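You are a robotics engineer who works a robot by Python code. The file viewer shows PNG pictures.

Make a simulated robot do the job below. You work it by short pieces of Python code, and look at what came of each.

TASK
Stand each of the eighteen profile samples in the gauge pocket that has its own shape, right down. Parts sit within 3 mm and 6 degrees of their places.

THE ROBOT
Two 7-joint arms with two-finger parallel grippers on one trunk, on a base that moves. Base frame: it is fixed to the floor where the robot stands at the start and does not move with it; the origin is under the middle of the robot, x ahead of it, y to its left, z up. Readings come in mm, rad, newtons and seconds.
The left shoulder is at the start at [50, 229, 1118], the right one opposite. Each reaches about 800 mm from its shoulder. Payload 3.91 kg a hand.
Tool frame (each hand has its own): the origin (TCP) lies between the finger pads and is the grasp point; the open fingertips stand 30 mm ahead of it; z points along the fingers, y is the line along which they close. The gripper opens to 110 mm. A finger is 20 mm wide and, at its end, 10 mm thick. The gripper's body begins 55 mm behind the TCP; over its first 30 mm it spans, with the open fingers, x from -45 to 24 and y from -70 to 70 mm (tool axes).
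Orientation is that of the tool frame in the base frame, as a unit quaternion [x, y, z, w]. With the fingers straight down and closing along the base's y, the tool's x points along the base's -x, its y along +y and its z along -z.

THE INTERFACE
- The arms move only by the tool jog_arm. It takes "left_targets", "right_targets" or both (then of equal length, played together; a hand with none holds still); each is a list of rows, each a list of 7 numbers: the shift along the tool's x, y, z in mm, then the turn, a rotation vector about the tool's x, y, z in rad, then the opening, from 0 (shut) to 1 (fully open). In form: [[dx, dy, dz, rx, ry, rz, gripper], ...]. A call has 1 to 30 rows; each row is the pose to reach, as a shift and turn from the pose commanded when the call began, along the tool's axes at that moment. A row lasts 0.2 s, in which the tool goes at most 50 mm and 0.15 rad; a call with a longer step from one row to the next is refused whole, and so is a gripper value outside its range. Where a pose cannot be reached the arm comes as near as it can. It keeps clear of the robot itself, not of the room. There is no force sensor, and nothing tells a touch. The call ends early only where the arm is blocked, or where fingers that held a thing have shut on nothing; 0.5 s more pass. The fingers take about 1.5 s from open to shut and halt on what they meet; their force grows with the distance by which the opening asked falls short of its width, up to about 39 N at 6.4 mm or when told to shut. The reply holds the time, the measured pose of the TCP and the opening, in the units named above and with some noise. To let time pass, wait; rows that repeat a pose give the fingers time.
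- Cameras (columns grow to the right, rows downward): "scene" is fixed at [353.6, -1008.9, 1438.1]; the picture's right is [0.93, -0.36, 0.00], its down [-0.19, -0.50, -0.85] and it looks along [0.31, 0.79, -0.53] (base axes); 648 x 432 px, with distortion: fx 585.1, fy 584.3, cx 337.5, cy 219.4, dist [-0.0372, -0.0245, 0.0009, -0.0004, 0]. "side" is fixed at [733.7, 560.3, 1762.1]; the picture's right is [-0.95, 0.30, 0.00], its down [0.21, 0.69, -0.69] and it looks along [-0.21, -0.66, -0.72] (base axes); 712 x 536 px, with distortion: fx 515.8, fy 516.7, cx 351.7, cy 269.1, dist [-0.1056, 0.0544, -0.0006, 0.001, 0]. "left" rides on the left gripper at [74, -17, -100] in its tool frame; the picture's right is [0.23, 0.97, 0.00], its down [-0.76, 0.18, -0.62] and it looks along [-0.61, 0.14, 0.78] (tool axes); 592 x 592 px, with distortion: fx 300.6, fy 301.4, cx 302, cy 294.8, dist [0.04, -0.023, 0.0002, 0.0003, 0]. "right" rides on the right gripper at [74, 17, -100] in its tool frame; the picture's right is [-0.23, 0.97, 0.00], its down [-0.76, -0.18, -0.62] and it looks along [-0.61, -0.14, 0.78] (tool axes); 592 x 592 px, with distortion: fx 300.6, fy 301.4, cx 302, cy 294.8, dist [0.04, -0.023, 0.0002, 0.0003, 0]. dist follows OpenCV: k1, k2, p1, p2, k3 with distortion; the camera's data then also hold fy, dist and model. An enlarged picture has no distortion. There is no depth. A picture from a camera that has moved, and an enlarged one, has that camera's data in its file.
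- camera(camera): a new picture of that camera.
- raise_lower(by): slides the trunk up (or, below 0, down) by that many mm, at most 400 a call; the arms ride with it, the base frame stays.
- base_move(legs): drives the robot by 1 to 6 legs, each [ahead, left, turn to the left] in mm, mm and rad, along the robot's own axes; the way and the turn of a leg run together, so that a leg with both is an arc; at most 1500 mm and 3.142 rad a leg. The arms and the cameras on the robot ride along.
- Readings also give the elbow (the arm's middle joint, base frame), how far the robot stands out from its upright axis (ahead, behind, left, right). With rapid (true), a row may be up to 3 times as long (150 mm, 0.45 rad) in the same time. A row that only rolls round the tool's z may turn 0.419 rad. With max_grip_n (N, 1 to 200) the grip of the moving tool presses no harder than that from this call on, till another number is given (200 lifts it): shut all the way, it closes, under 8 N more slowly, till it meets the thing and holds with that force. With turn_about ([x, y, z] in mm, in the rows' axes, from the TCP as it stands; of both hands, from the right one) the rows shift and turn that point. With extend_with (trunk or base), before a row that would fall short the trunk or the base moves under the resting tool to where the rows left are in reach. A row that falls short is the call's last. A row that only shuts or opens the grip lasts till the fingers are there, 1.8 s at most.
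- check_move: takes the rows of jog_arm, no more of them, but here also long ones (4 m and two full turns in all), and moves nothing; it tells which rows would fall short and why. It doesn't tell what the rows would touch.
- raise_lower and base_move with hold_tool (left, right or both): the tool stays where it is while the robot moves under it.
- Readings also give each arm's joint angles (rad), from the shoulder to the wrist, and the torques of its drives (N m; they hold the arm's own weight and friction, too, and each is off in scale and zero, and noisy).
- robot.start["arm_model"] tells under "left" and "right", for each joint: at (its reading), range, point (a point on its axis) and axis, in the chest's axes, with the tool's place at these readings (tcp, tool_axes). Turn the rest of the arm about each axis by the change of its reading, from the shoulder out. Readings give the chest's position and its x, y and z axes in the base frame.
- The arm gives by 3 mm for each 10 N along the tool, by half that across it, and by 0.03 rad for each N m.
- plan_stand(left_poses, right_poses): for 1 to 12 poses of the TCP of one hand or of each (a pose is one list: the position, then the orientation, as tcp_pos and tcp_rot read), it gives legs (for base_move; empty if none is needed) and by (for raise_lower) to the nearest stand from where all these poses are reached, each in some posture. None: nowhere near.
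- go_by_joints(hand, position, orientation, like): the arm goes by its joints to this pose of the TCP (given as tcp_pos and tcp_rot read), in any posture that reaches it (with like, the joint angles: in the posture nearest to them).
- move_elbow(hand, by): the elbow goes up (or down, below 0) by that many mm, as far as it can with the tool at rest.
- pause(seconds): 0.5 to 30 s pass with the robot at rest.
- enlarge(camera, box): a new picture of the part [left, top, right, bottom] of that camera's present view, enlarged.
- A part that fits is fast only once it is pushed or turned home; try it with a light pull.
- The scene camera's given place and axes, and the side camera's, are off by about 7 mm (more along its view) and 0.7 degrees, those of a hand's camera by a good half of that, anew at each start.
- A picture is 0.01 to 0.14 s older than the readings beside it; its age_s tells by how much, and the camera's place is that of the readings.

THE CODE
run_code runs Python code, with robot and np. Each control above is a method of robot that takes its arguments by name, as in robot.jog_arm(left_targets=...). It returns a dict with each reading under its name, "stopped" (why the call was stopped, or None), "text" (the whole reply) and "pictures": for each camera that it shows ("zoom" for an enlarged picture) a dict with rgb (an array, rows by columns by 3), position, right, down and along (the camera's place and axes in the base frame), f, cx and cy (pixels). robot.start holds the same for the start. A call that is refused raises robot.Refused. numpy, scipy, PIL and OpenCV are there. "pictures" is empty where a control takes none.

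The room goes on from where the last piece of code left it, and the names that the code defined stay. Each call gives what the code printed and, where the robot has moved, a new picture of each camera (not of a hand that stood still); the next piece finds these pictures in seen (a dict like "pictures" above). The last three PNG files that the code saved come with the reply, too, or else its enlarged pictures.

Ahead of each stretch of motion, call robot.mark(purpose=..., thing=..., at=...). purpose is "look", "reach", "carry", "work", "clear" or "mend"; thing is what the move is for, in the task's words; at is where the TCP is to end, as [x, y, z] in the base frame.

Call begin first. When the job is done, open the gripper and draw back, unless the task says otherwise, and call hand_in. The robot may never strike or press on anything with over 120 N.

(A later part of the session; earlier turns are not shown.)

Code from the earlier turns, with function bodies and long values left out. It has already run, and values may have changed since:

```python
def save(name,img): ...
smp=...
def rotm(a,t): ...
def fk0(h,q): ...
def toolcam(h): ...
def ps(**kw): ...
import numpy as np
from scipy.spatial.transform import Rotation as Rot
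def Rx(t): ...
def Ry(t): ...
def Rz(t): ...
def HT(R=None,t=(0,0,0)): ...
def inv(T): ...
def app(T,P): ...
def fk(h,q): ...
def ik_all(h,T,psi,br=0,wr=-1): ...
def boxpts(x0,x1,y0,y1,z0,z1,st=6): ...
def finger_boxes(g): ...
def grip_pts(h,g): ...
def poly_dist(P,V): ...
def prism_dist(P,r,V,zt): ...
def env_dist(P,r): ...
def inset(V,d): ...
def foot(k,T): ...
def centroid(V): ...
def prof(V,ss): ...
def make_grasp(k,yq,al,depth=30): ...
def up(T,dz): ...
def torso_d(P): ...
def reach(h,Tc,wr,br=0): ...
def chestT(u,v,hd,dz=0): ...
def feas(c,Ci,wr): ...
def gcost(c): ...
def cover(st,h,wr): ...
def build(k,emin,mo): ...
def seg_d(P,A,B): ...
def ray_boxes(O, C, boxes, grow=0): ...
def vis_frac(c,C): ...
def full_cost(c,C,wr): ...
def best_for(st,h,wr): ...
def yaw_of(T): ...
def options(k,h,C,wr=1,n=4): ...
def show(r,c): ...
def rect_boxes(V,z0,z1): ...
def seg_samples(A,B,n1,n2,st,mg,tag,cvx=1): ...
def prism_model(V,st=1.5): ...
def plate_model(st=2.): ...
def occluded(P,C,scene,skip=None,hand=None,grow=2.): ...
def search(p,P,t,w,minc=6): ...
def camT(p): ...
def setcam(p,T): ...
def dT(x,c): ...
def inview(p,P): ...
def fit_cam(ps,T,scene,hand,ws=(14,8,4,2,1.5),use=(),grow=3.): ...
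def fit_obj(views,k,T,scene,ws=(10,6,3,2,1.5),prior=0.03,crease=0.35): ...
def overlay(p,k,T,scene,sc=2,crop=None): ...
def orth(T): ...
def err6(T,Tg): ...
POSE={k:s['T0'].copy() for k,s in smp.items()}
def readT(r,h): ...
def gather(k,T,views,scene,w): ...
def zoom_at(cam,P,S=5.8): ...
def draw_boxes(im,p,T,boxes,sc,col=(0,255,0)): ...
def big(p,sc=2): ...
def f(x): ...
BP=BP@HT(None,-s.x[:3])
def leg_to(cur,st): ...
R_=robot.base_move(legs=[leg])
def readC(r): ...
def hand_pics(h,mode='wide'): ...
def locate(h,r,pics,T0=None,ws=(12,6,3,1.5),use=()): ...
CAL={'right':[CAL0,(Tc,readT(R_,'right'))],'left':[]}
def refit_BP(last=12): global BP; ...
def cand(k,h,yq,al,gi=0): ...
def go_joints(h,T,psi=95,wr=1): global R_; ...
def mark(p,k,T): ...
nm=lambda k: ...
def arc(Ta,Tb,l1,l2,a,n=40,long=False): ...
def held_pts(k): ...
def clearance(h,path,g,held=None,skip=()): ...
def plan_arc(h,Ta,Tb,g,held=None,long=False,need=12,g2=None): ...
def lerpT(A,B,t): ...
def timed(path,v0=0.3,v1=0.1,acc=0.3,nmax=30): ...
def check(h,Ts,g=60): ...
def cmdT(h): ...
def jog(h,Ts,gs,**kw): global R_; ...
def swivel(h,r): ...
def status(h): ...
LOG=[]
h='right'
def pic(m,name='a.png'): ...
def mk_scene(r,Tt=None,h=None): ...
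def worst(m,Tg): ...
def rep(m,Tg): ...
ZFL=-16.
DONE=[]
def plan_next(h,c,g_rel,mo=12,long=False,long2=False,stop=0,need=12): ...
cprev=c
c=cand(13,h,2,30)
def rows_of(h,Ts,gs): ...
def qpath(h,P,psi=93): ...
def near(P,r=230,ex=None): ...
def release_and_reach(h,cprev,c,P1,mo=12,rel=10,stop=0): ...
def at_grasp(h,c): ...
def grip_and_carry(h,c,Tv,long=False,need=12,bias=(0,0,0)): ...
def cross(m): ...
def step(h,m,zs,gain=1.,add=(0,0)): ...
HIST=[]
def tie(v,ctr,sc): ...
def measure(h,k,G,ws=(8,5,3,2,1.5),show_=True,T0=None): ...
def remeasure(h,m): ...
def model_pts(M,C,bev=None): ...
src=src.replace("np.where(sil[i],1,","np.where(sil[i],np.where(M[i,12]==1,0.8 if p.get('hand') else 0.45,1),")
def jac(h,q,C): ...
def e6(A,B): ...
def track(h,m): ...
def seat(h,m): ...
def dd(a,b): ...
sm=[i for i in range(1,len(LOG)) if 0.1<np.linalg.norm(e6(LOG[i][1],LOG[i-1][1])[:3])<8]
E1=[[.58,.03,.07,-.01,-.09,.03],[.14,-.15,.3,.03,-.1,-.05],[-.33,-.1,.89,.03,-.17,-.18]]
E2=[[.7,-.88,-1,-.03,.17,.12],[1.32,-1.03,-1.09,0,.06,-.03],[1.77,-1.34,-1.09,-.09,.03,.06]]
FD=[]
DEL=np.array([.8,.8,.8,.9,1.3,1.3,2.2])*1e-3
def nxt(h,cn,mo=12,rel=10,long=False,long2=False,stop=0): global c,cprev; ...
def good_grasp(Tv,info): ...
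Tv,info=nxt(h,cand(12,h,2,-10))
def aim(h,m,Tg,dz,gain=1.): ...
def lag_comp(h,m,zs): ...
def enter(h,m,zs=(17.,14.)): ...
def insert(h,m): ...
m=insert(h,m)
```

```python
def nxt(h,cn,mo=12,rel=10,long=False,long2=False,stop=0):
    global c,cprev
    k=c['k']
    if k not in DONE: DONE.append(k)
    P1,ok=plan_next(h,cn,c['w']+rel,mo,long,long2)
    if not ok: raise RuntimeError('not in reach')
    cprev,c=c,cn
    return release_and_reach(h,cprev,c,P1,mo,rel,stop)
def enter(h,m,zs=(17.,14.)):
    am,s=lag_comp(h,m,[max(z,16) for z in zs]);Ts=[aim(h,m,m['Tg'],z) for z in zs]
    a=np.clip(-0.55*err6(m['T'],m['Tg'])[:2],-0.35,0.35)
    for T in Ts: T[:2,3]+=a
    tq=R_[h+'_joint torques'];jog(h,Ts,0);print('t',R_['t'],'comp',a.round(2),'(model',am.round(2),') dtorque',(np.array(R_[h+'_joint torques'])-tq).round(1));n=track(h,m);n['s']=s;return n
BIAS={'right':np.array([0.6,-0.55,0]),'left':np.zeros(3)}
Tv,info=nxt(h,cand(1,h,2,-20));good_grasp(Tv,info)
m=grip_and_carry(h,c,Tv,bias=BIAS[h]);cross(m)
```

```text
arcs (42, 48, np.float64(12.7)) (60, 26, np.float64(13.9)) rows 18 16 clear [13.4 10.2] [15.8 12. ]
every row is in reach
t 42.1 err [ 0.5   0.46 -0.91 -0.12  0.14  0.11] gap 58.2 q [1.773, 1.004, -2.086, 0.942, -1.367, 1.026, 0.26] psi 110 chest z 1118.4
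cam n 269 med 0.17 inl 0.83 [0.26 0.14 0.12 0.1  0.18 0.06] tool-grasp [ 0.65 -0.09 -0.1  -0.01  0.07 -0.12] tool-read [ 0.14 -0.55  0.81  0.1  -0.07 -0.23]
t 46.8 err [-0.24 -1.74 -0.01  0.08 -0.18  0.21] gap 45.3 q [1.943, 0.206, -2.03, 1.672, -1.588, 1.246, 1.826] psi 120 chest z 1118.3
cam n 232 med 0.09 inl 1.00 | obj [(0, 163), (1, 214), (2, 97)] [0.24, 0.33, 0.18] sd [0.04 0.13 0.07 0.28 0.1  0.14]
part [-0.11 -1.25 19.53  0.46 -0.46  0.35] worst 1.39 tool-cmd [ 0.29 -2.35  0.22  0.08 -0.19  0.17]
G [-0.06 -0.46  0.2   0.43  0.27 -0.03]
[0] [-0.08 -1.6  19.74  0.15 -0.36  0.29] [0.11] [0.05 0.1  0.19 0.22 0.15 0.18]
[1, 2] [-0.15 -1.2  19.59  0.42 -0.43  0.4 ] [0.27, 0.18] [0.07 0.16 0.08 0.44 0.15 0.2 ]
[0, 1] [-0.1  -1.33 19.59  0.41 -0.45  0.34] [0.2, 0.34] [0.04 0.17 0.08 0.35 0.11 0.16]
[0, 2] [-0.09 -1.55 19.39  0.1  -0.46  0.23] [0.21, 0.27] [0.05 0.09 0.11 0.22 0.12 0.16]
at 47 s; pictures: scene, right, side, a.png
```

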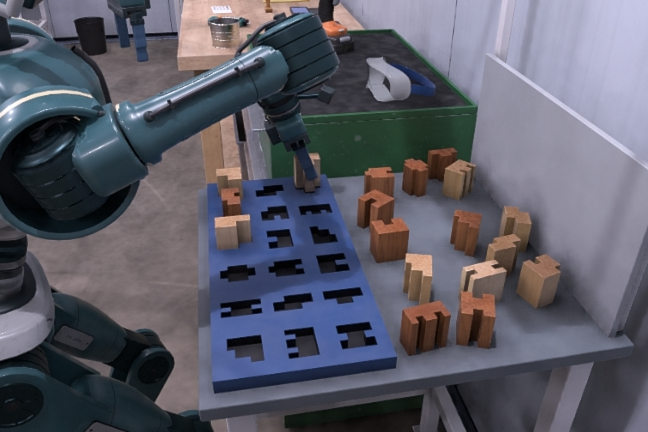

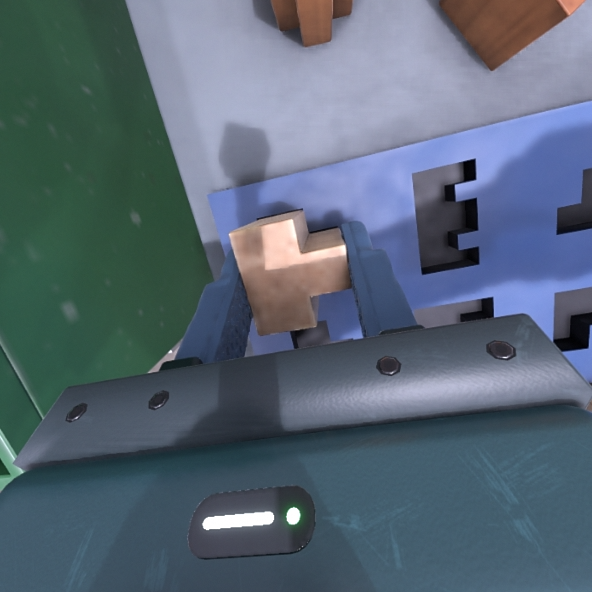

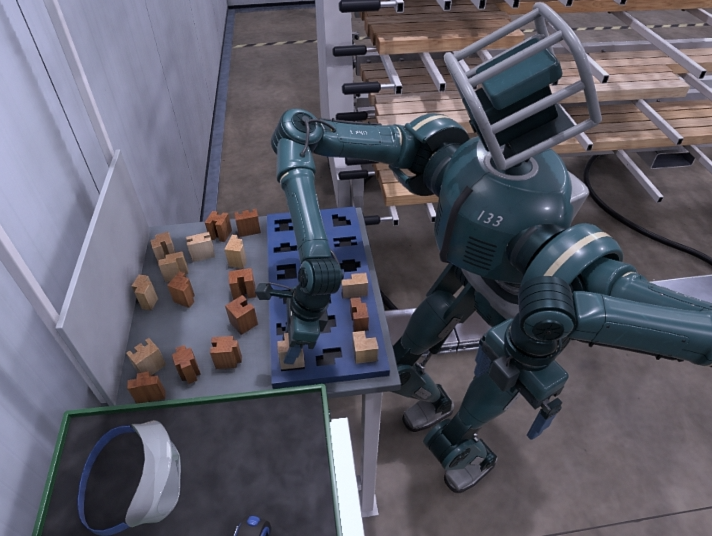

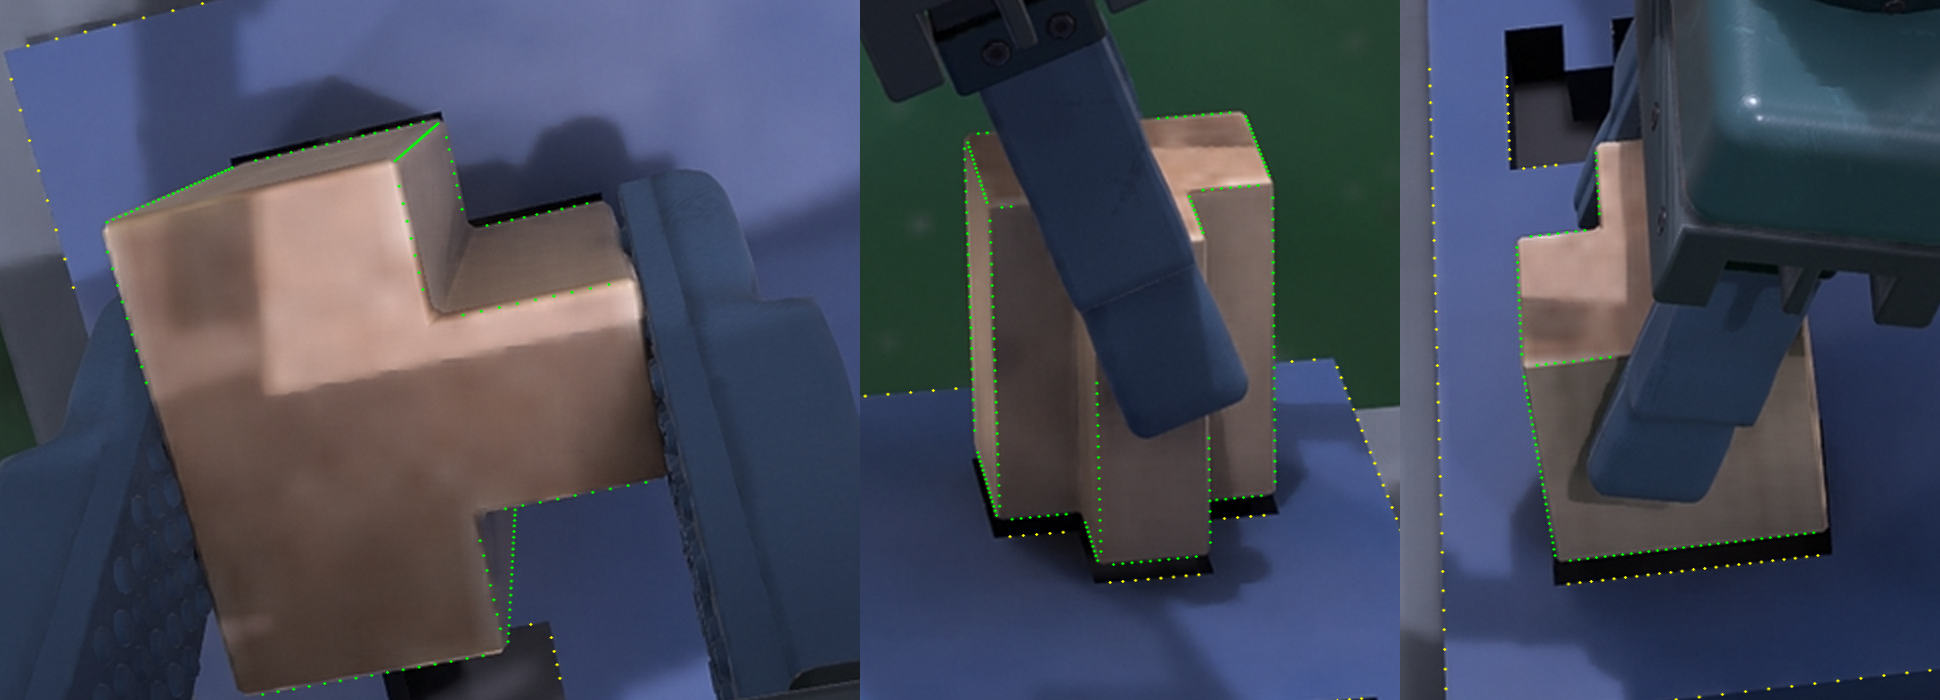

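```python
src2=src.replace("crease=0.35):","crease=0.35,extra=None):").replace("x*prior]","x*prior,[] if extra is None else extra(dT(x,c)@T)]");exec(src2)
GOFF={'right':np.array([-0.15,0.,0.05]),'left':np.zeros(3)};GSD={'right':np.array([.2,.1,.15]),'left':np.array([1,.5,.5])}
def gdev(m,T):
    D=inv(m['Tv'])@T@c['G'];p=np.array([0,0,15.]);rv=np.degrees(Rot.from_matrix(D[:3,:3]).as_rotvec());return np.array([(app(D,p)-p)[1],rv[0],rv[2]])
def refine(h,m):
    T,io=fit_obj(m['views'],m['k'],m['T'],m['sc'],ws=(3,2,1.5),extra=lambda T:(gdev(m,T)-GOFF[h])/GSD[h]*0.8)
    m['T']=T;m['G']=inv(m['Tv'])@T;m['io']=io;POSE[m['k']]=T;print('refined',io['med'],gdev(m,T).round(2),end=' ');rep(m,m['Tg']);return m
m=refine(h,m);m=insert(h,m)
```

```text
refined [0.21, 0.44, 0.38] [-0.15  0.05 -0.05] part [-0.1  -1.53 19.53  0.11 -0.47  0.23] worst 1.63 tool-cmd [ 0.29 -2.35  0.22  0.08 -0.19  0.17]
t 47.6 comp [0.06 0.35] (model [0. 0.] ) dtorque [-1.2 -0.1 -0.6  0.4  0.1 -0.4  0.1]
cam n 236 med 0.09 inl 1.00 part [-0.21  0.77 15.32  0.03 -0.53 -0.23] worst 0.87 tool-cmd [-0.04 -1.83  1.54  0.   -0.24 -0.06]
NOT ENTERED
at 48 s; pictures: scene, right, side, 218_zoom.png, 219_zoom.png
```

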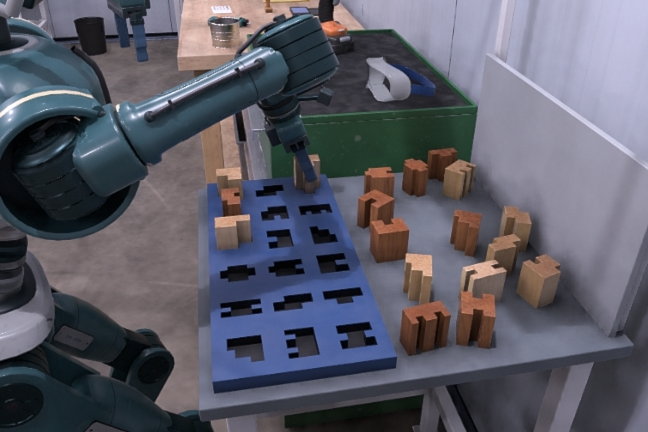

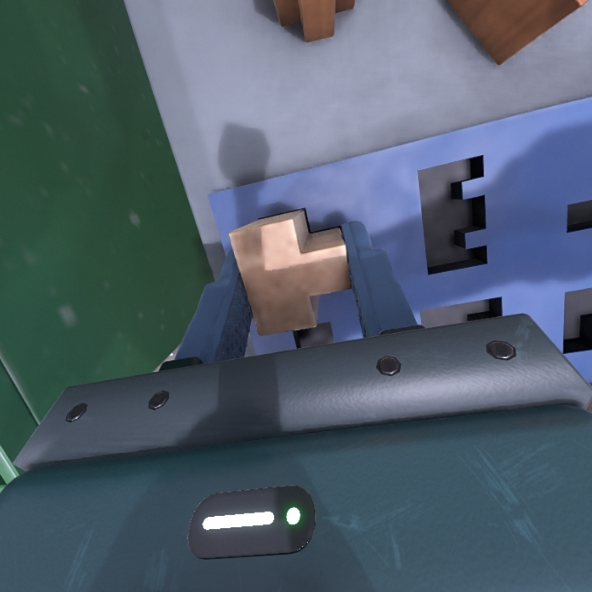

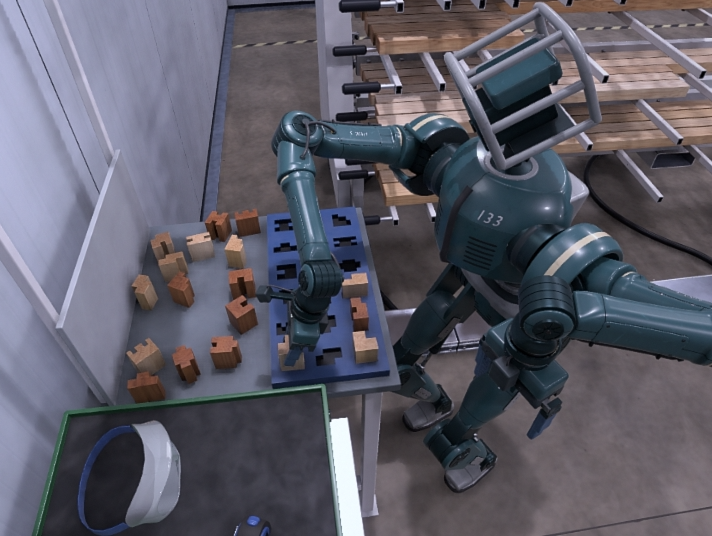

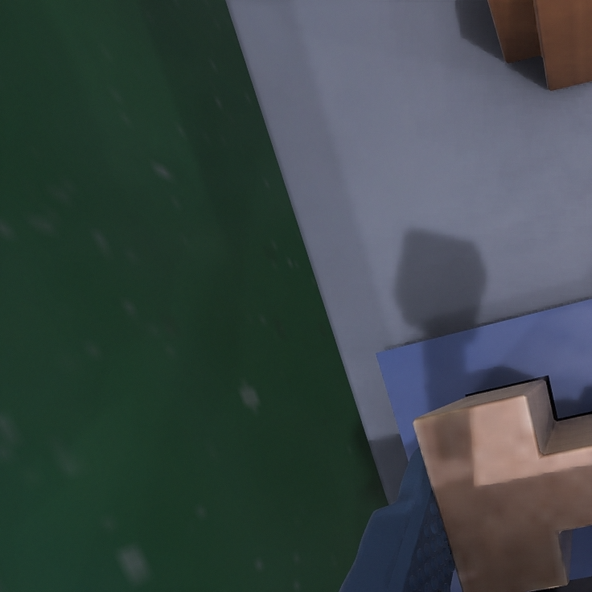

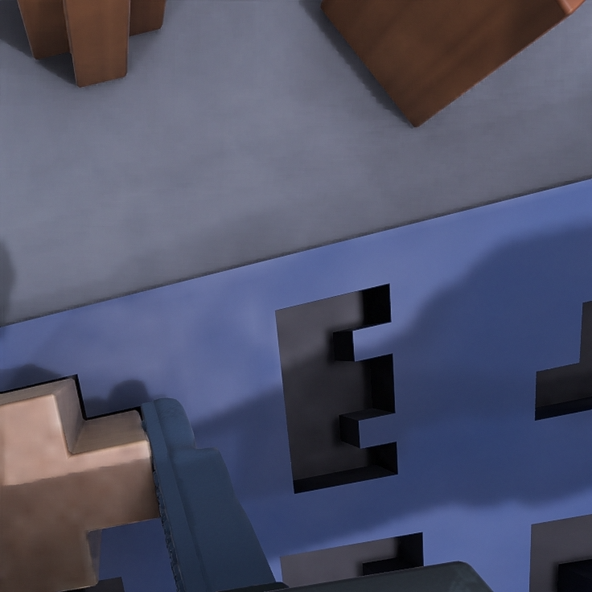

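```python
def nudge(h,m,gain=1.2,dz=0.):
    e=err6(m['T'],m['Tg']);T=cmdT(h)
    if abs(e[5])>0.3: T=dT([0,0,0,0,0,-np.radians(e[5])*100],m['T'][:3,3])@T
    T[:2,3]-=gain*e[:2];T[2,3]+=dz
    jog(h,[T],0);print('t',R_['t'],R_[h+'_joint torques']);return track(h,m)
def finish(h,m):
    if m['T'][2,3]<-1.3 and worst(m,m['Tg'])<0.9:
        m=seat(h,m);print('SEATED' if m['T'][2,3]<ZFL+0.8 else 'NOT DOWN')
    else: print('NOT ENTERED')
    return m
m=finish(h,nudge(h,m))
```

```text
t 47.9 [9.7, 1.18, 5.09, -2.21, -0.19, -0.25, 0.11]
cam n 228 med 0.10 inl 1.00 part [-0.19  0.53 15.01  0.05 -0.43 -0.18] worst 0.61 tool-cmd [-0.17 -1.17  1.24  0.02 -0.14 -0.01]
NOT ENTERED
at 48 s; pictures: scene, side, 222_zoom.png, 223_zoom.png
```

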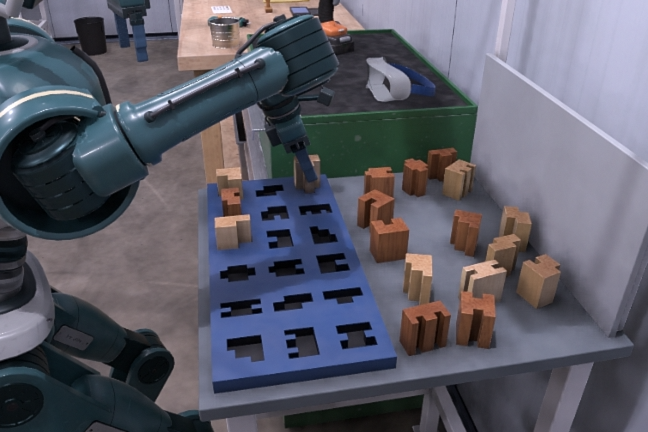

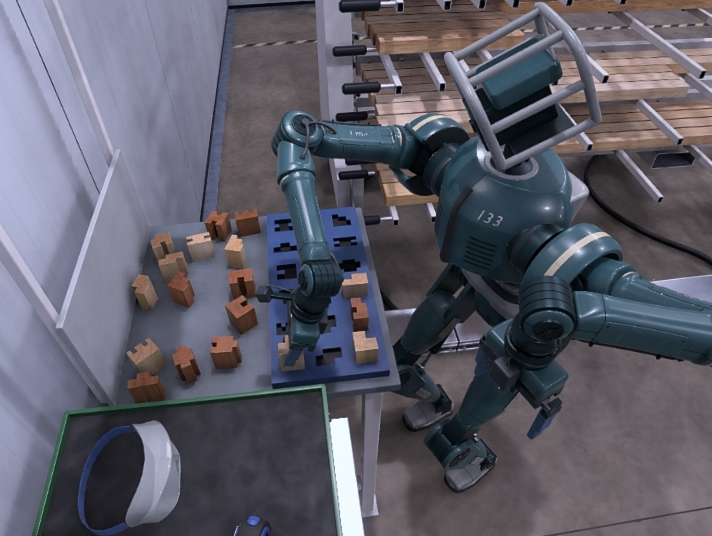

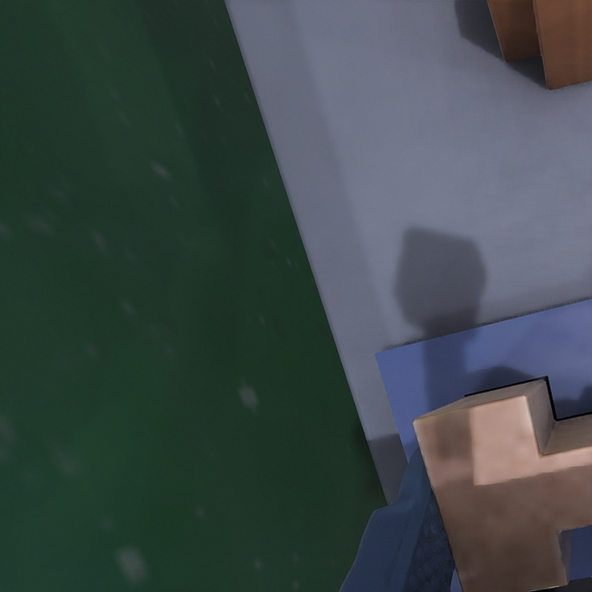

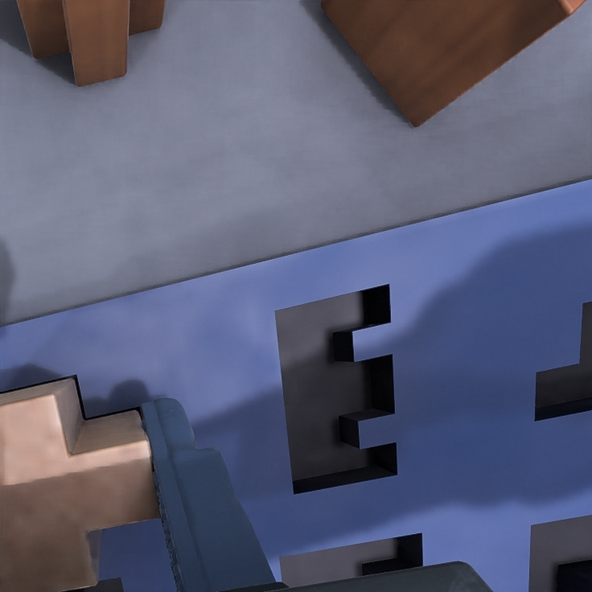

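```python
m=finish(h,nudge(h,m,1.0,-1.5))
```

```text
t 48.6 [10.83, 1.9, 5.57, -2.87, -0.4, 0.12, 0.15]
cam n 207 med 0.11 inl 1.00 part [ 0.61  0.48 12.04  0.1  -0.36 -0.17] worst 0.68 tool-cmd [ 0.51 -0.73 -0.23  0.06 -0.07 -0.  ]
t 49.7 [10.19, 0.96, 5.41, -2.45, -0.18, 0.15, 0.02]
cam n 179 med 0.10 inl 1.00 part [ 0.34 -0.54  0.04  0.14 -0.41 -0.26] worst 0.66 tool-cmd [ 0.61 -1.45  0.81  0.11 -0.13 -0.21]
SEATED
at 50 s; pictures: scene, right, side, 227_zoom.png, 229_zoom.png, 230_zoom.png
```

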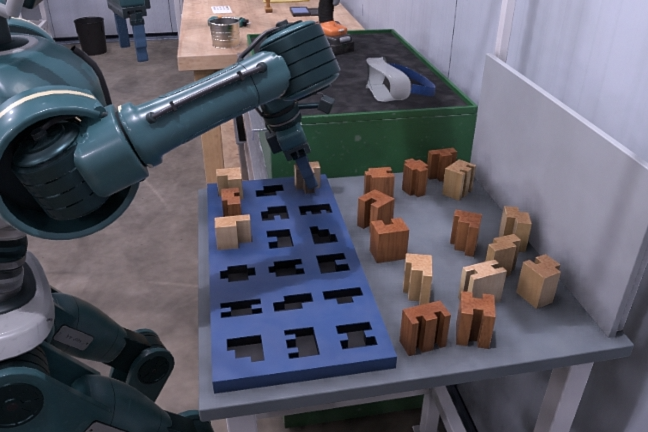

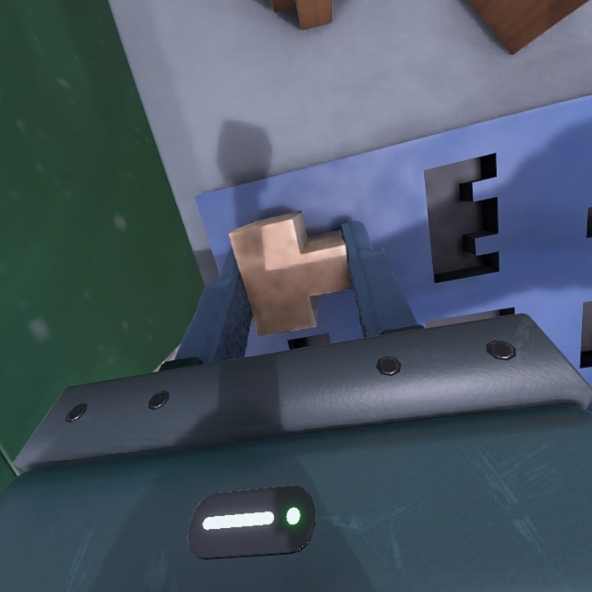

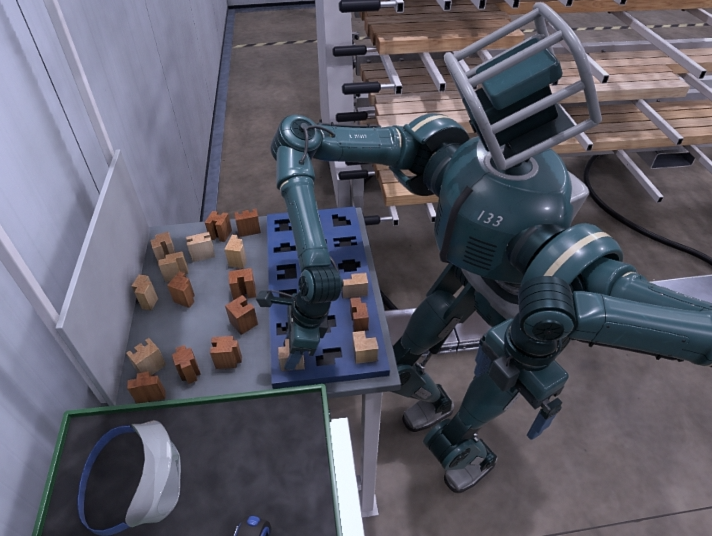

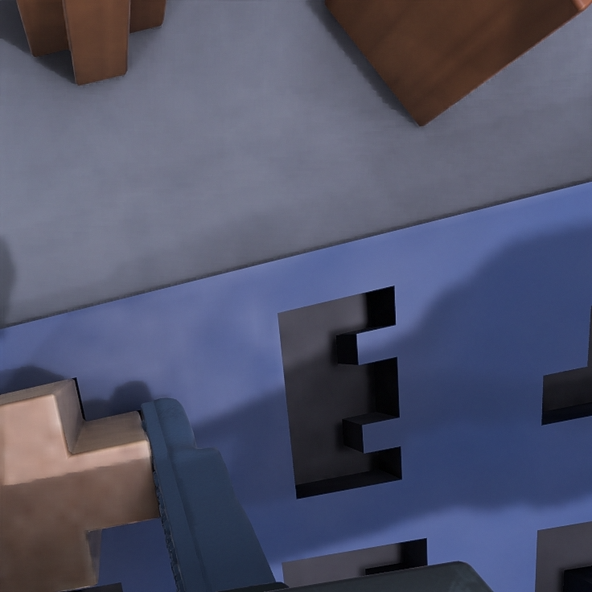

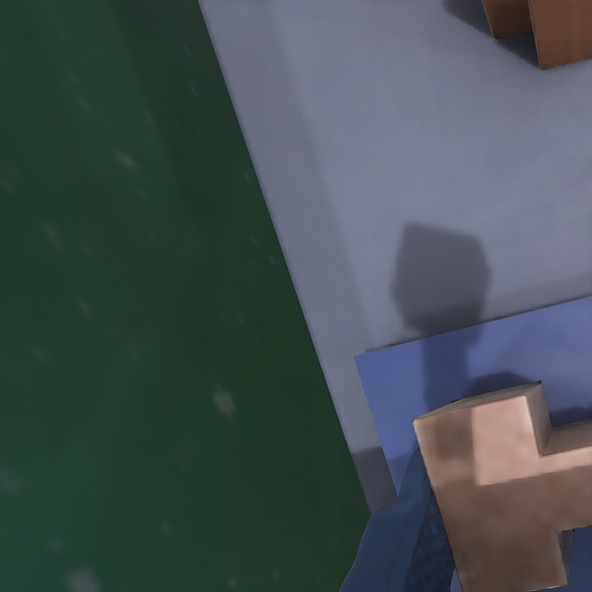

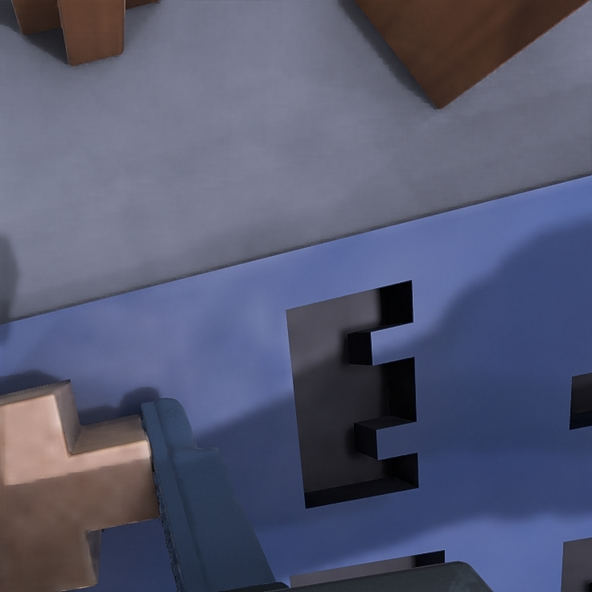

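```python
def enter(h,m,zs=(17.,14.7,12.4)):
    am,s=lag_comp(h,m,[max(z,16) for z in zs]);Ts=[aim(h,m,m['Tg'],z) for z in zs];a=0.3*am
    for T in Ts: T[:2,3]+=a
    tq=R_[h+'_joint torques'];jog(h,Ts,0);print('t',R_['t'],'comp',a.round(2),'dtorque',(np.array(R_[h+'_joint torques'])-tq).round(1));n=track(h,m);n['s']=s;return n
def insert(h,m):
    assert m['ic']['inl']>0.7 and worst(m,m['Tg'])<3.5 and m['io']['sd'][:2].max()<0.2 and m['io']['med'][0]<0.6,'check the measurement'
    return finish(h,enter(h,m))
def seat(h,m):
    jog(h,[aim(h,m,m['Tg'],z,0.4) for z in(7,2,-0.9)],0);print('t',R_['t'],R_[h+'_joint torques']);return track(h,m)
BIAS[h]=np.array([0.5,-1.1,0])
Tv,info=nxt(h,cand(3,h,2,10));good_grasp(Tv,info)
m=refine(h,grip_and_carry(h,c,Tv,bias=BIAS[h]))
```

```text
arcs (48, 42, np.float64(13.4)) (48, 26, np.float64(13.0)) rows 15 13 clear [12.3 30. ] [14.6 14. ]
every row is in reach
t 53.6 err [ 2.22 -1.17 -0.28 -0.01 -0.13 -0.11] gap 44.3 q [1.986, 1.251, -2.173, 1.482, -1.354, 1.538, 0.415] psi 104 chest z 1117.8
cam n 409 med 0.23 inl 0.89 [0.05 0.05 0.04 0.04 0.05 0.03] tool-grasp [ 2.15 -1.77  0.1  -0.06 -0.18 -0.  ] tool-read [-0.07 -0.6   0.38 -0.04 -0.05  0.1 ]
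t 57.4 err [ 0.28  0.98 -2.57 -0.15 -0.06 -0.01] gap 31.4 q [1.869, 0.49, -1.984, 1.571, -1.127, 1.349, 1.337] psi 111 chest z 1118.2
cam n 405 med 0.08 inl 1.00 | obj [(0, 130), (1, 278), (2, 94)] [0.39, 0.4, 0.18] sd [0.05 0.08 0.06 0.19 0.15 0.16]
part [ 0.48  0.3  16.89 -0.3  -0.1   0.05] worst 0.49 tool-cmd [ 0.73 -0.55 -2.6  -0.15 -0.04  0.02]
G [ 0.21  0.09 -0.03 -0.16  0.07 -0.  ]
refined [0.35, 0.43, 0.25] [-0.02 -0.05  0.05] part [ 0.47  0.37 16.9  -0.2  -0.09 -0.02] worst 0.47 tool-cmd [ 0.73 -0.55 -2.6  -0.15 -0.04  0.02]
at 57 s; pictures: scene, right, side, a.png
```

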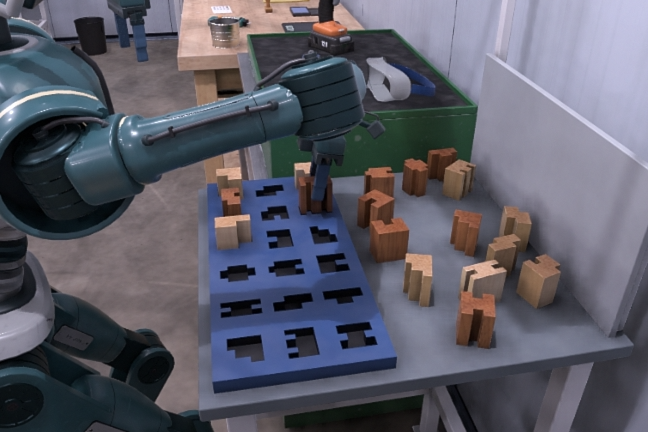

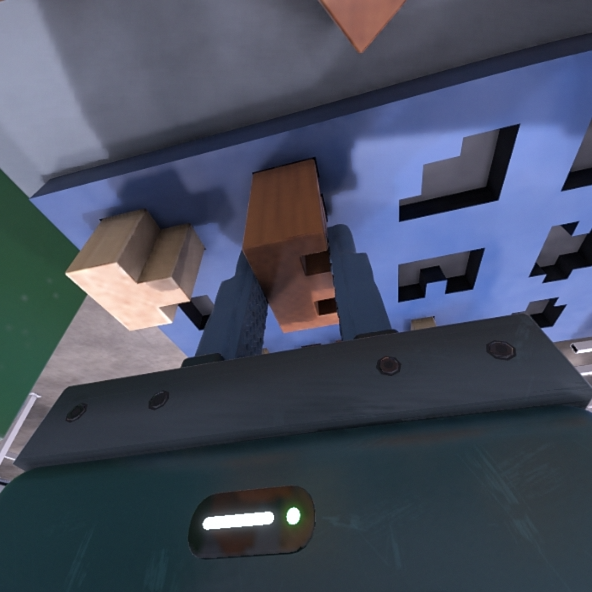

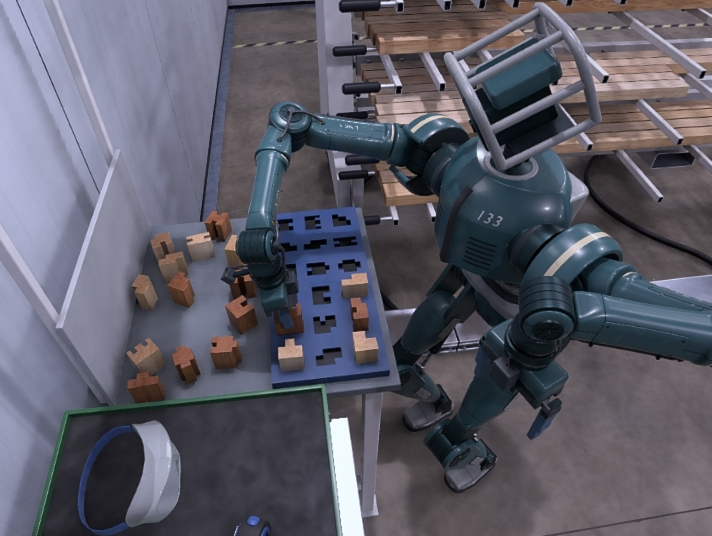

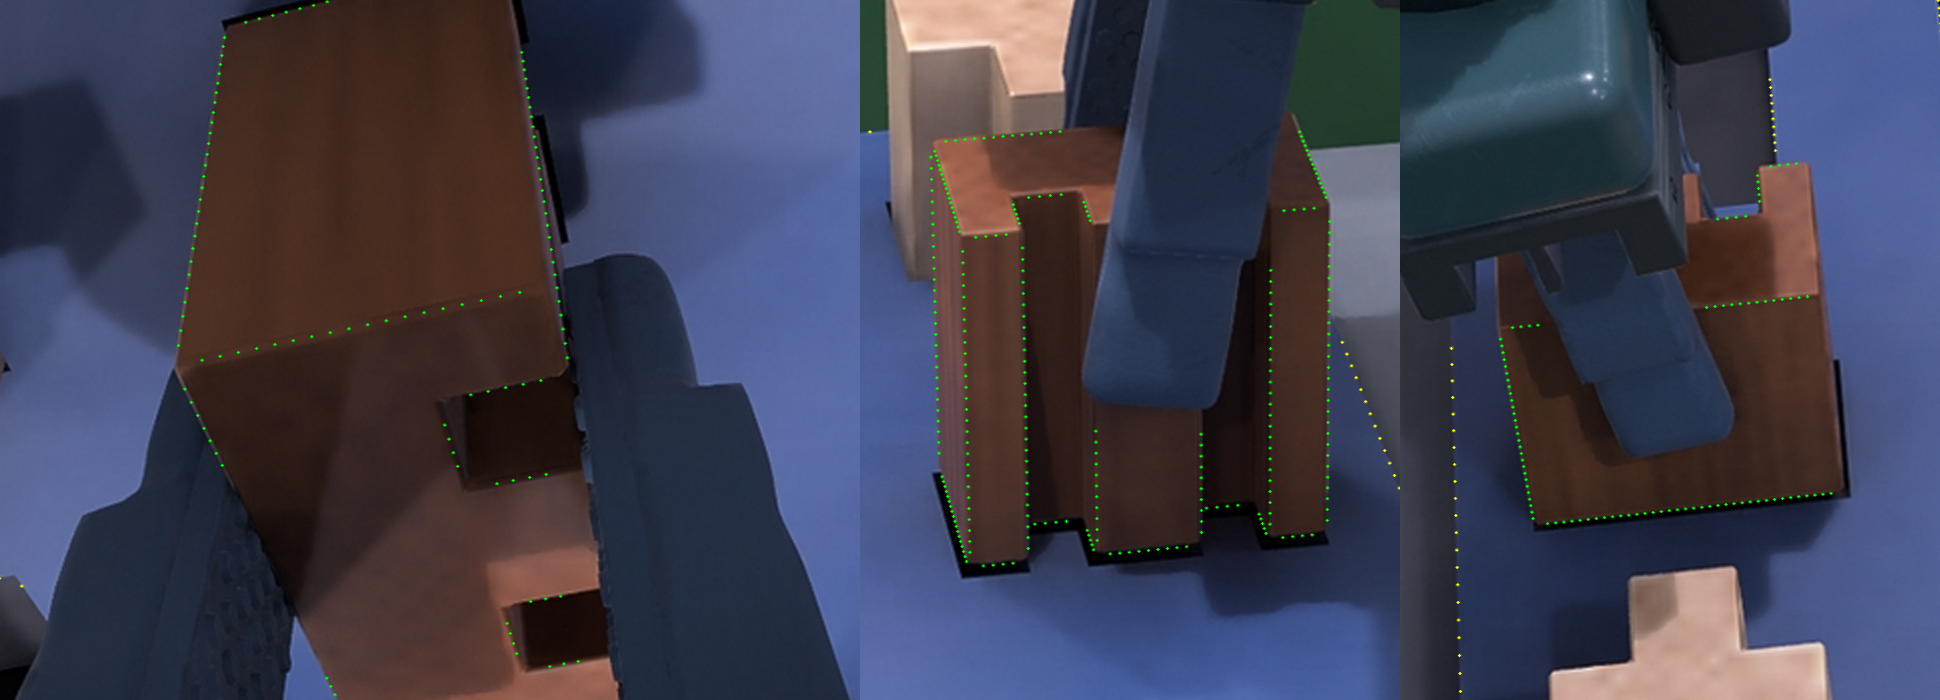

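```python
m=finish(h,enter(h,m,(16.4,14.5,12.4)));HOV=4.5
for hh,Tcm,r in LOG[-16:]: print(r['t'],err6(inv(BP)@readT(r,hh),Tcm).round(1),err6(inv(BP)@readC(r)@fk(hh,r[hh+'_joint angles'])[0],Tcm).round(2),r['chest position'])
DONE.append(3)
for al in(-30,-35):
    cn=cand(10,h,3,al);plan_next(h,cn,c['w']+10,10);print(cn['Tp'][:3,3],qpath(h,[cn['Tp'],up(cn['Tp'],70)],105).round(2))
save('a.png',m['pics'][0]['rgb'][::2,::2])
```

```text
t 58.4 comp [ 0.07 -0.1 ] dtorque [-0.4 -0.9  0.4 -0.5  0.1  0.1 -0.1]
cam n 376 med 0.09 inl 1.00 part [ 0.01 -0.65 13.89 -0.17 -0.09 -0.07] worst 0.69 tool-cmd [ 0.66 -1.15 -1.11 -0.11 -0.04 -0.02]
t 59.1 [10.83, 0.39, 6.22, -2.06, 0.13, 0.0, -0.01]
cam n 306 med 0.08 inl 1.00 part [-0.1   0.37  0.09 -0.16  0.02 -0.06] worst 0.40 tool-cmd [ 0.68 -0.4  -0.13 -0.1   0.07 -0.02]
SEATED
36.5 [ 0.2  0.2 -0.3  0.1  0.1  0.2] [ 0.09 -0.09  0.77  0.13  0.24  0.  ] [181.9, -122.6, 1118.0]
37.5 [0.1 0.6 1.1 0.  0.1 0.2] [-0.51  0.2   1.36 -0.03  0.2   0.04] [181.6, -122.7, 1118.1]
38.1 [ 0.5  1.  -0.7 -0.1  0.2  0.1] [-0.1   0.43  0.19 -0.05  0.01  0.08] [181.8, -122.6, 1118.0]
42.1 [ 0.5  0.5 -0.9 -0.1  0.1  0.1] [-0.95 -0.26  0.44 -0.12  0.18 -0.1 ] [181.9, -122.7, 1118.4]
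43.1 [ 0.5  0.7 -0.8 -0.1  0.1  0.1] [-0.8   0.94  0.68 -0.14  0.16  0.01] [181.8, -122.6, 1118.4]
46.8 [-0.2 -1.7 -0.   0.1 -0.2  0.2] [-1.14 -1.22  1.03  0.1  -0.24  0.18] [181.8, -122.7, 1118.3]
47.6 [ 0.2 -0.5  1.3  0.1 -0.3 -0.1] [-1.89 -0.61  2.    0.05 -0.18  0.09] [181.6, -122.9, 1118.4]
47.9 [ 0.   0.2  1.1  0.  -0.2 -0. ] [-1.85  0.13  1.99  0.05 -0.18  0.09] [181.6, -122.9, 1118.3]
48.6 [ 0.1  0.7 -1.5  0.  -0.2 -0. ] [-0.96  0.74  0.5   0.07 -0.16  0.07] [181.8, -122.6, 1118.3]
49.7 [ 0.5 -0.8  1.2  0.1 -0.2 -0.3] [-1.61 -0.12  0.99  0.07 -0.09 -0.1 ] [181.7, -122.6, 1118.3]
50.2 [ 1.  -0.4  0.2  0.1 -0.2 -0.3] [-0.77 -0.67 -0.18  0.01 -0.09 -0.32] [181.8, -122.6, 1118.3]
53.6 [ 2.2 -1.2 -0.3 -0.  -0.1 -0.1] [ 0.14 -1.46  0.69 -0.09 -0.08 -0.05] [181.9, -122.6, 1117.8]
54.4 [ 2.2 -1.3 -0.2  0.1 -0.1 -0.1] [ 0.38 -1.11  1.25 -0.02 -0.17 -0.04] [181.8, -122.6, 1117.8]
57.4 [ 0.3  1.  -2.6 -0.2 -0.1 -0. ] [-1.05  0.37 -2.3  -0.12  0.01  0.01] [181.9, -122.5, 1118.2]
58.4 [ 0.7 -0.5 -1.9 -0.2 -0.1 -0. ] [-0.68 -0.39 -0.5  -0.19 -0.03 -0.1 ] [181.8, -122.6, 1118.2]
59.1 [ 1.6  0.8 -0.4 -0.3 -0.1 -0. ] [-0.58  0.57  0.63 -0.18  0.   -0.06] [181.9, -122.7, 1118.2]
arcs (42, 30, np.float64(5.2)) (42, 44, np.float64(5.9)) rows 12 18 clear [15.3  5.2] [5.9 5.9]
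every row is in reach
[519.67230337 252.06843701  40.98076211] [[  1.58   0.41  -1.85   0.6   -1.78   1.11   1.   594.64]
 [  1.71   0.41  -1.86   0.61  -1.73   1.21   0.95 593.93]]
arcs (42, 30, np.float64(4.5)) (42, 44, np.float64(6.0)) rows 12 18 clear [15.3  4.5] [6.  5.9]
every row is in reach
[518.71831018 252.36826529  40.31032569] [[  1.58   0.46  -1.85   0.74  -1.92   1.08   1.14 582.85]
 [  1.71   0.47  -1.87   0.76  -1.85   1.18   1.08 580.97]]
at 59 s; pictures: scene, right, side, a.png
```

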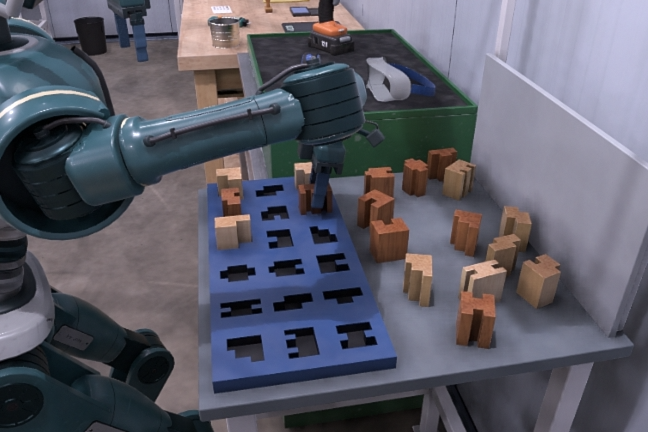

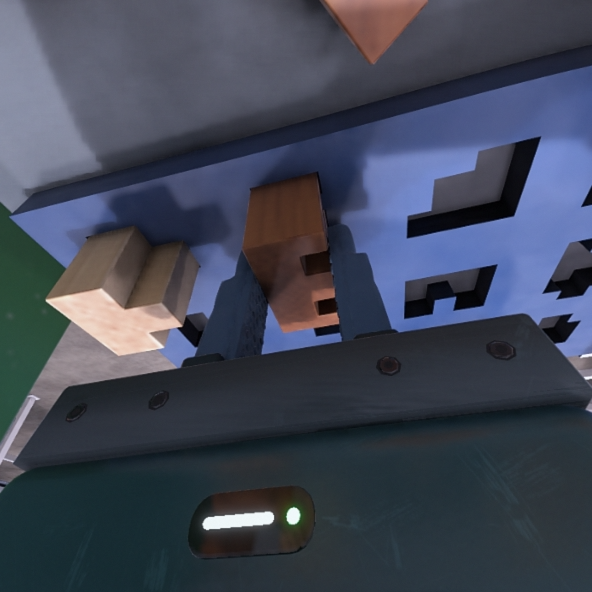

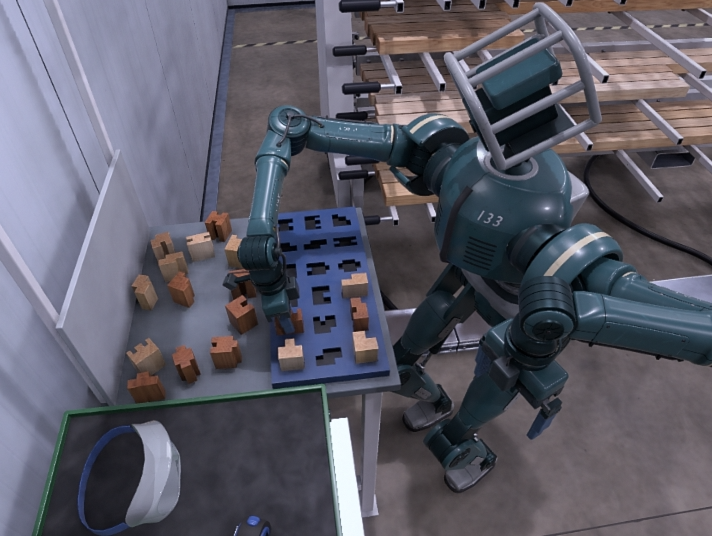

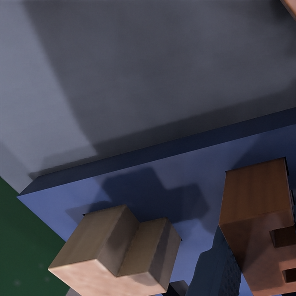

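```python
cn=cand(10,h,3,-35)
sh=HT(None,[-1.9,0.6,0]);cn['Tp']=sh@cn['Tp'];cn['G']=inv(POSE[10])@cn['Tp'];cn['Tq']=smp[10]['Tg'][0]@cn['G']
pre=dict(cn,Tp=cn['Tp']@HT(None,[0,0,-34]))
P1,inf=plan_arc(h,up(cmdT(h),1),pre['Tp'],c['w']+10,None,g2=cn['w']+12)
P1=arc(up(cmdT(h),1),pre['Tp'],inf[0],8,30);print(clearance(h,P1[4:],cn['w']+12).round())
t=check(h,timed(P1)+[cn['Tp']]);print(t);assert t.startswith('every')
cprev,c=c,cn
Tv,info=release_and_reach(h,cprev,pre,P1,12)
print(err6(Tv,cmdT(h)).round(2));save('a.png',zoom_at('scene',Tv[:3,3],4)['rgb'])
```

```text
[ 21.  23.  24.  25.  26.  26.  27.  28. 175. 178. 182. 186. 187. 180. 173. 166. 159. 151. 144. 137. 129. 122. 115. 108. 101.  94.  87.  81.  30.  30.  30.
  29.  30.  30.  29.  24.  20.  16.  13.  10.   9.   7.   6.   6.]
every row is in reach
t 62.7 err [-1.14 -0.99  1.74  0.14  0.02 -0.04] gap 66.2 q [1.782, 0.492, -2.149, 0.949, -1.73, 1.051, 1.271] psi 119 chest z 1118.4
cam n 293 med 0.25 inl 0.85 [0.28 0.22 0.11 0.13 0.15 0.03] tool-grasp [-0.75 -1.32  1.23  0.33  0.03  0.03] tool-read [ 0.39 -0.33 -0.51  0.19  0.01  0.08]
[-0.75 -1.32  1.23  0.33  0.03  0.03]
at 63 s; pictures: scene, right, side, a.png
```

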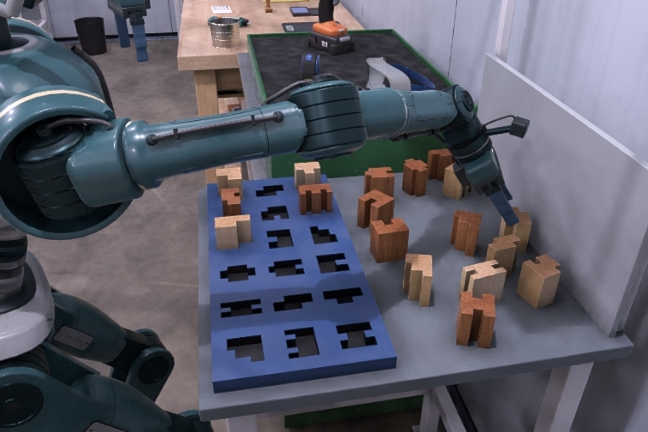

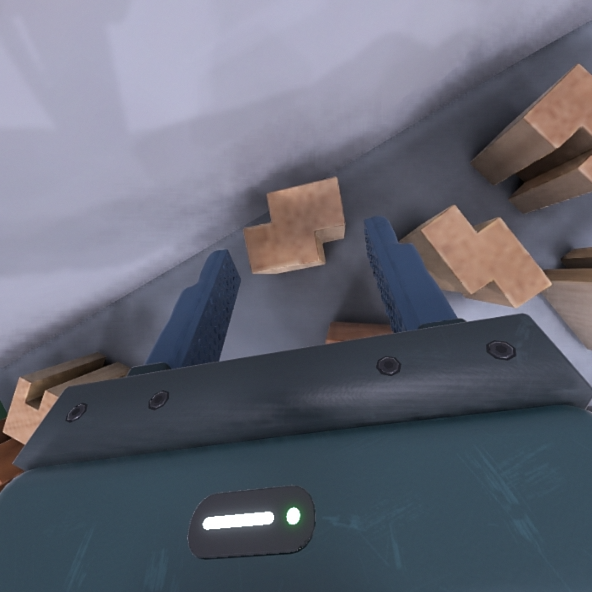

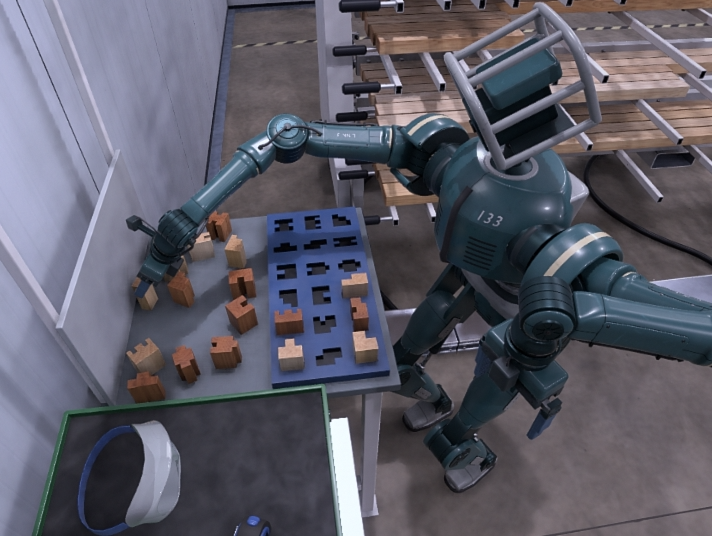

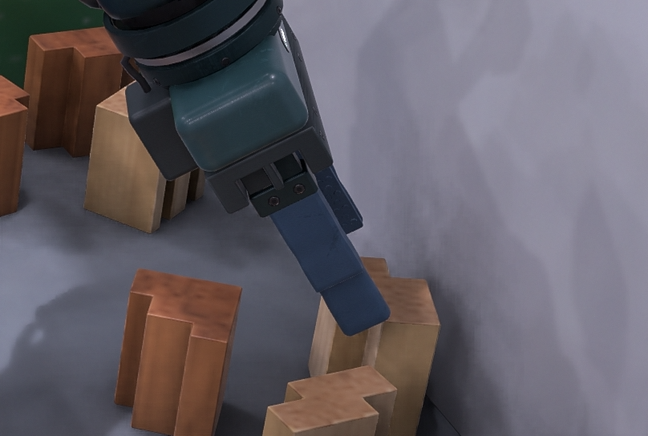

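```python
def grip_and_carry(h,c,Tv,long=False,need=12,bias=(0,0,0),lean=(0,0)):
    k=c['k'];Tg=smp[k]['Tg'][c['gi']];Gn=inv(c['G']);G=inv(Tv)@POSE[k]
    D=G@inv(Gn);p=np.array([0,0,15.]);d=app(D,p)-p;rv=Rot.from_matrix(D[:3,:3]).as_rotvec();G=dT([d[0],0,d[2],0,rv[1]*100,0],p)@Gn
    Th=up(Tg,16+HOV)@inv(G);Th[:3,3]-=bias;Ta=cmdT(h);Ta[:2,3]+=lean
    P2,inf=plan_arc(h,Ta,Th,c['w'],(k,inv(G)),long,need=need)
    for i in range(4): P2[i][:2,3]-=np.array(lean)*(1-i/4)
    Ts=timed(P2);print('min clearance',clearance(h,P2[:-3],c['w'],(k,inv(G))).min().round(1))
    t=check(h,Ts+[c['Tq']])
    if not t.startswith('every'): raise RuntimeError(t)
    jog(h,[cmdT(h)],0);g=R_[h+'_finger_gap']
    if abs(g-(c['w']-1))>2: status(h);raise RuntimeError('gap %s'%g)
    mark('carry',nm(k),c['Tq']);jog(h,Ts,0);status(h)
    m=measure(h,k,G);m['cmd']=cmdT(h);m['Tg']=Tg;rep(m,Tg);print('G',err6(m['G'],G).round(2),gdev(m,m['T']).round(2))
    if m['ic']['inl']>0.7: CAL[h].append((m['Tc'],readT(R_,h)))
    HIST.append((h,m['cmd'],m['Tv'],m['T'],{a:b for a,b in R_.items() if a!='pictures'}))
    return m
Tp=c['Tp'].copy();Tp[:3,3]-=[0,-1.0,0.6]
mark('reach',nm(10),c['Tp']);jog(h,timed([cmdT(h),Tp],v0=0.15,acc=0.12),c['w']+12);status(h)
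Tv,info=at_grasp(h,c);good_grasp(Tv,info)
m=refine(h,grip_and_carry(h,c,Tv,bias=[0.6,-0.8,0],lean=(-10,0)))
```

```text
t 63.9 err [-0.51 -1.12 -0.71  0.22  0.16  0.11] gap 66.2 q [1.681, 0.438, -2.128, 0.777, -1.703, 0.991, 1.185] psi 119 chest z 1118.4
cam n 230 med 0.17 inl 0.93 [0.26 0.32 0.07 0.23 0.19 0.04] tool-grasp [-0.37 -0.02 -1.47  0.01  0.2   0.15] tool-read [ 0.14  0.1  -0.16 -0.21  0.04  0.04]
min clearance 7.9
t 68.9 err [ 0.98  1.04 -1.54 -0.29 -0.15 -0.03] gap 53.3 q [1.861, 0.607, -1.983, 2.053, -1.651, 0.661, 0.307] psi 109 chest z 1118.4
cam n 93 med 0.05 inl 1.00 | obj [(0, 94), (1, 5), (2, 67)] [0.14, 0.83, 0.79] sd [0.23 0.28 0.15 0.49 0.42 0.28]
part [ 4.68 -0.01 16.63  0.92  4.03  0.63] worst 4.95 tool-cmd [ 9.81 -1.57 -4.03  1.98  3.06  1.03]
G [-1.29 -1.09 -0.44  0.55 -1.05  0.92] [-0.25  0.55  0.92]
refined [0.25, 0.92, 0.97] [-0.1  -0.02  0.2 ] part [ 5.55  1.06 16.51  1.96  3.16  0.85] worst 5.88 tool-cmd [ 9.81 -1.57 -4.03  1.98  3.06  1.03]
at 69 s; pictures: scene, right, side, a.png
```

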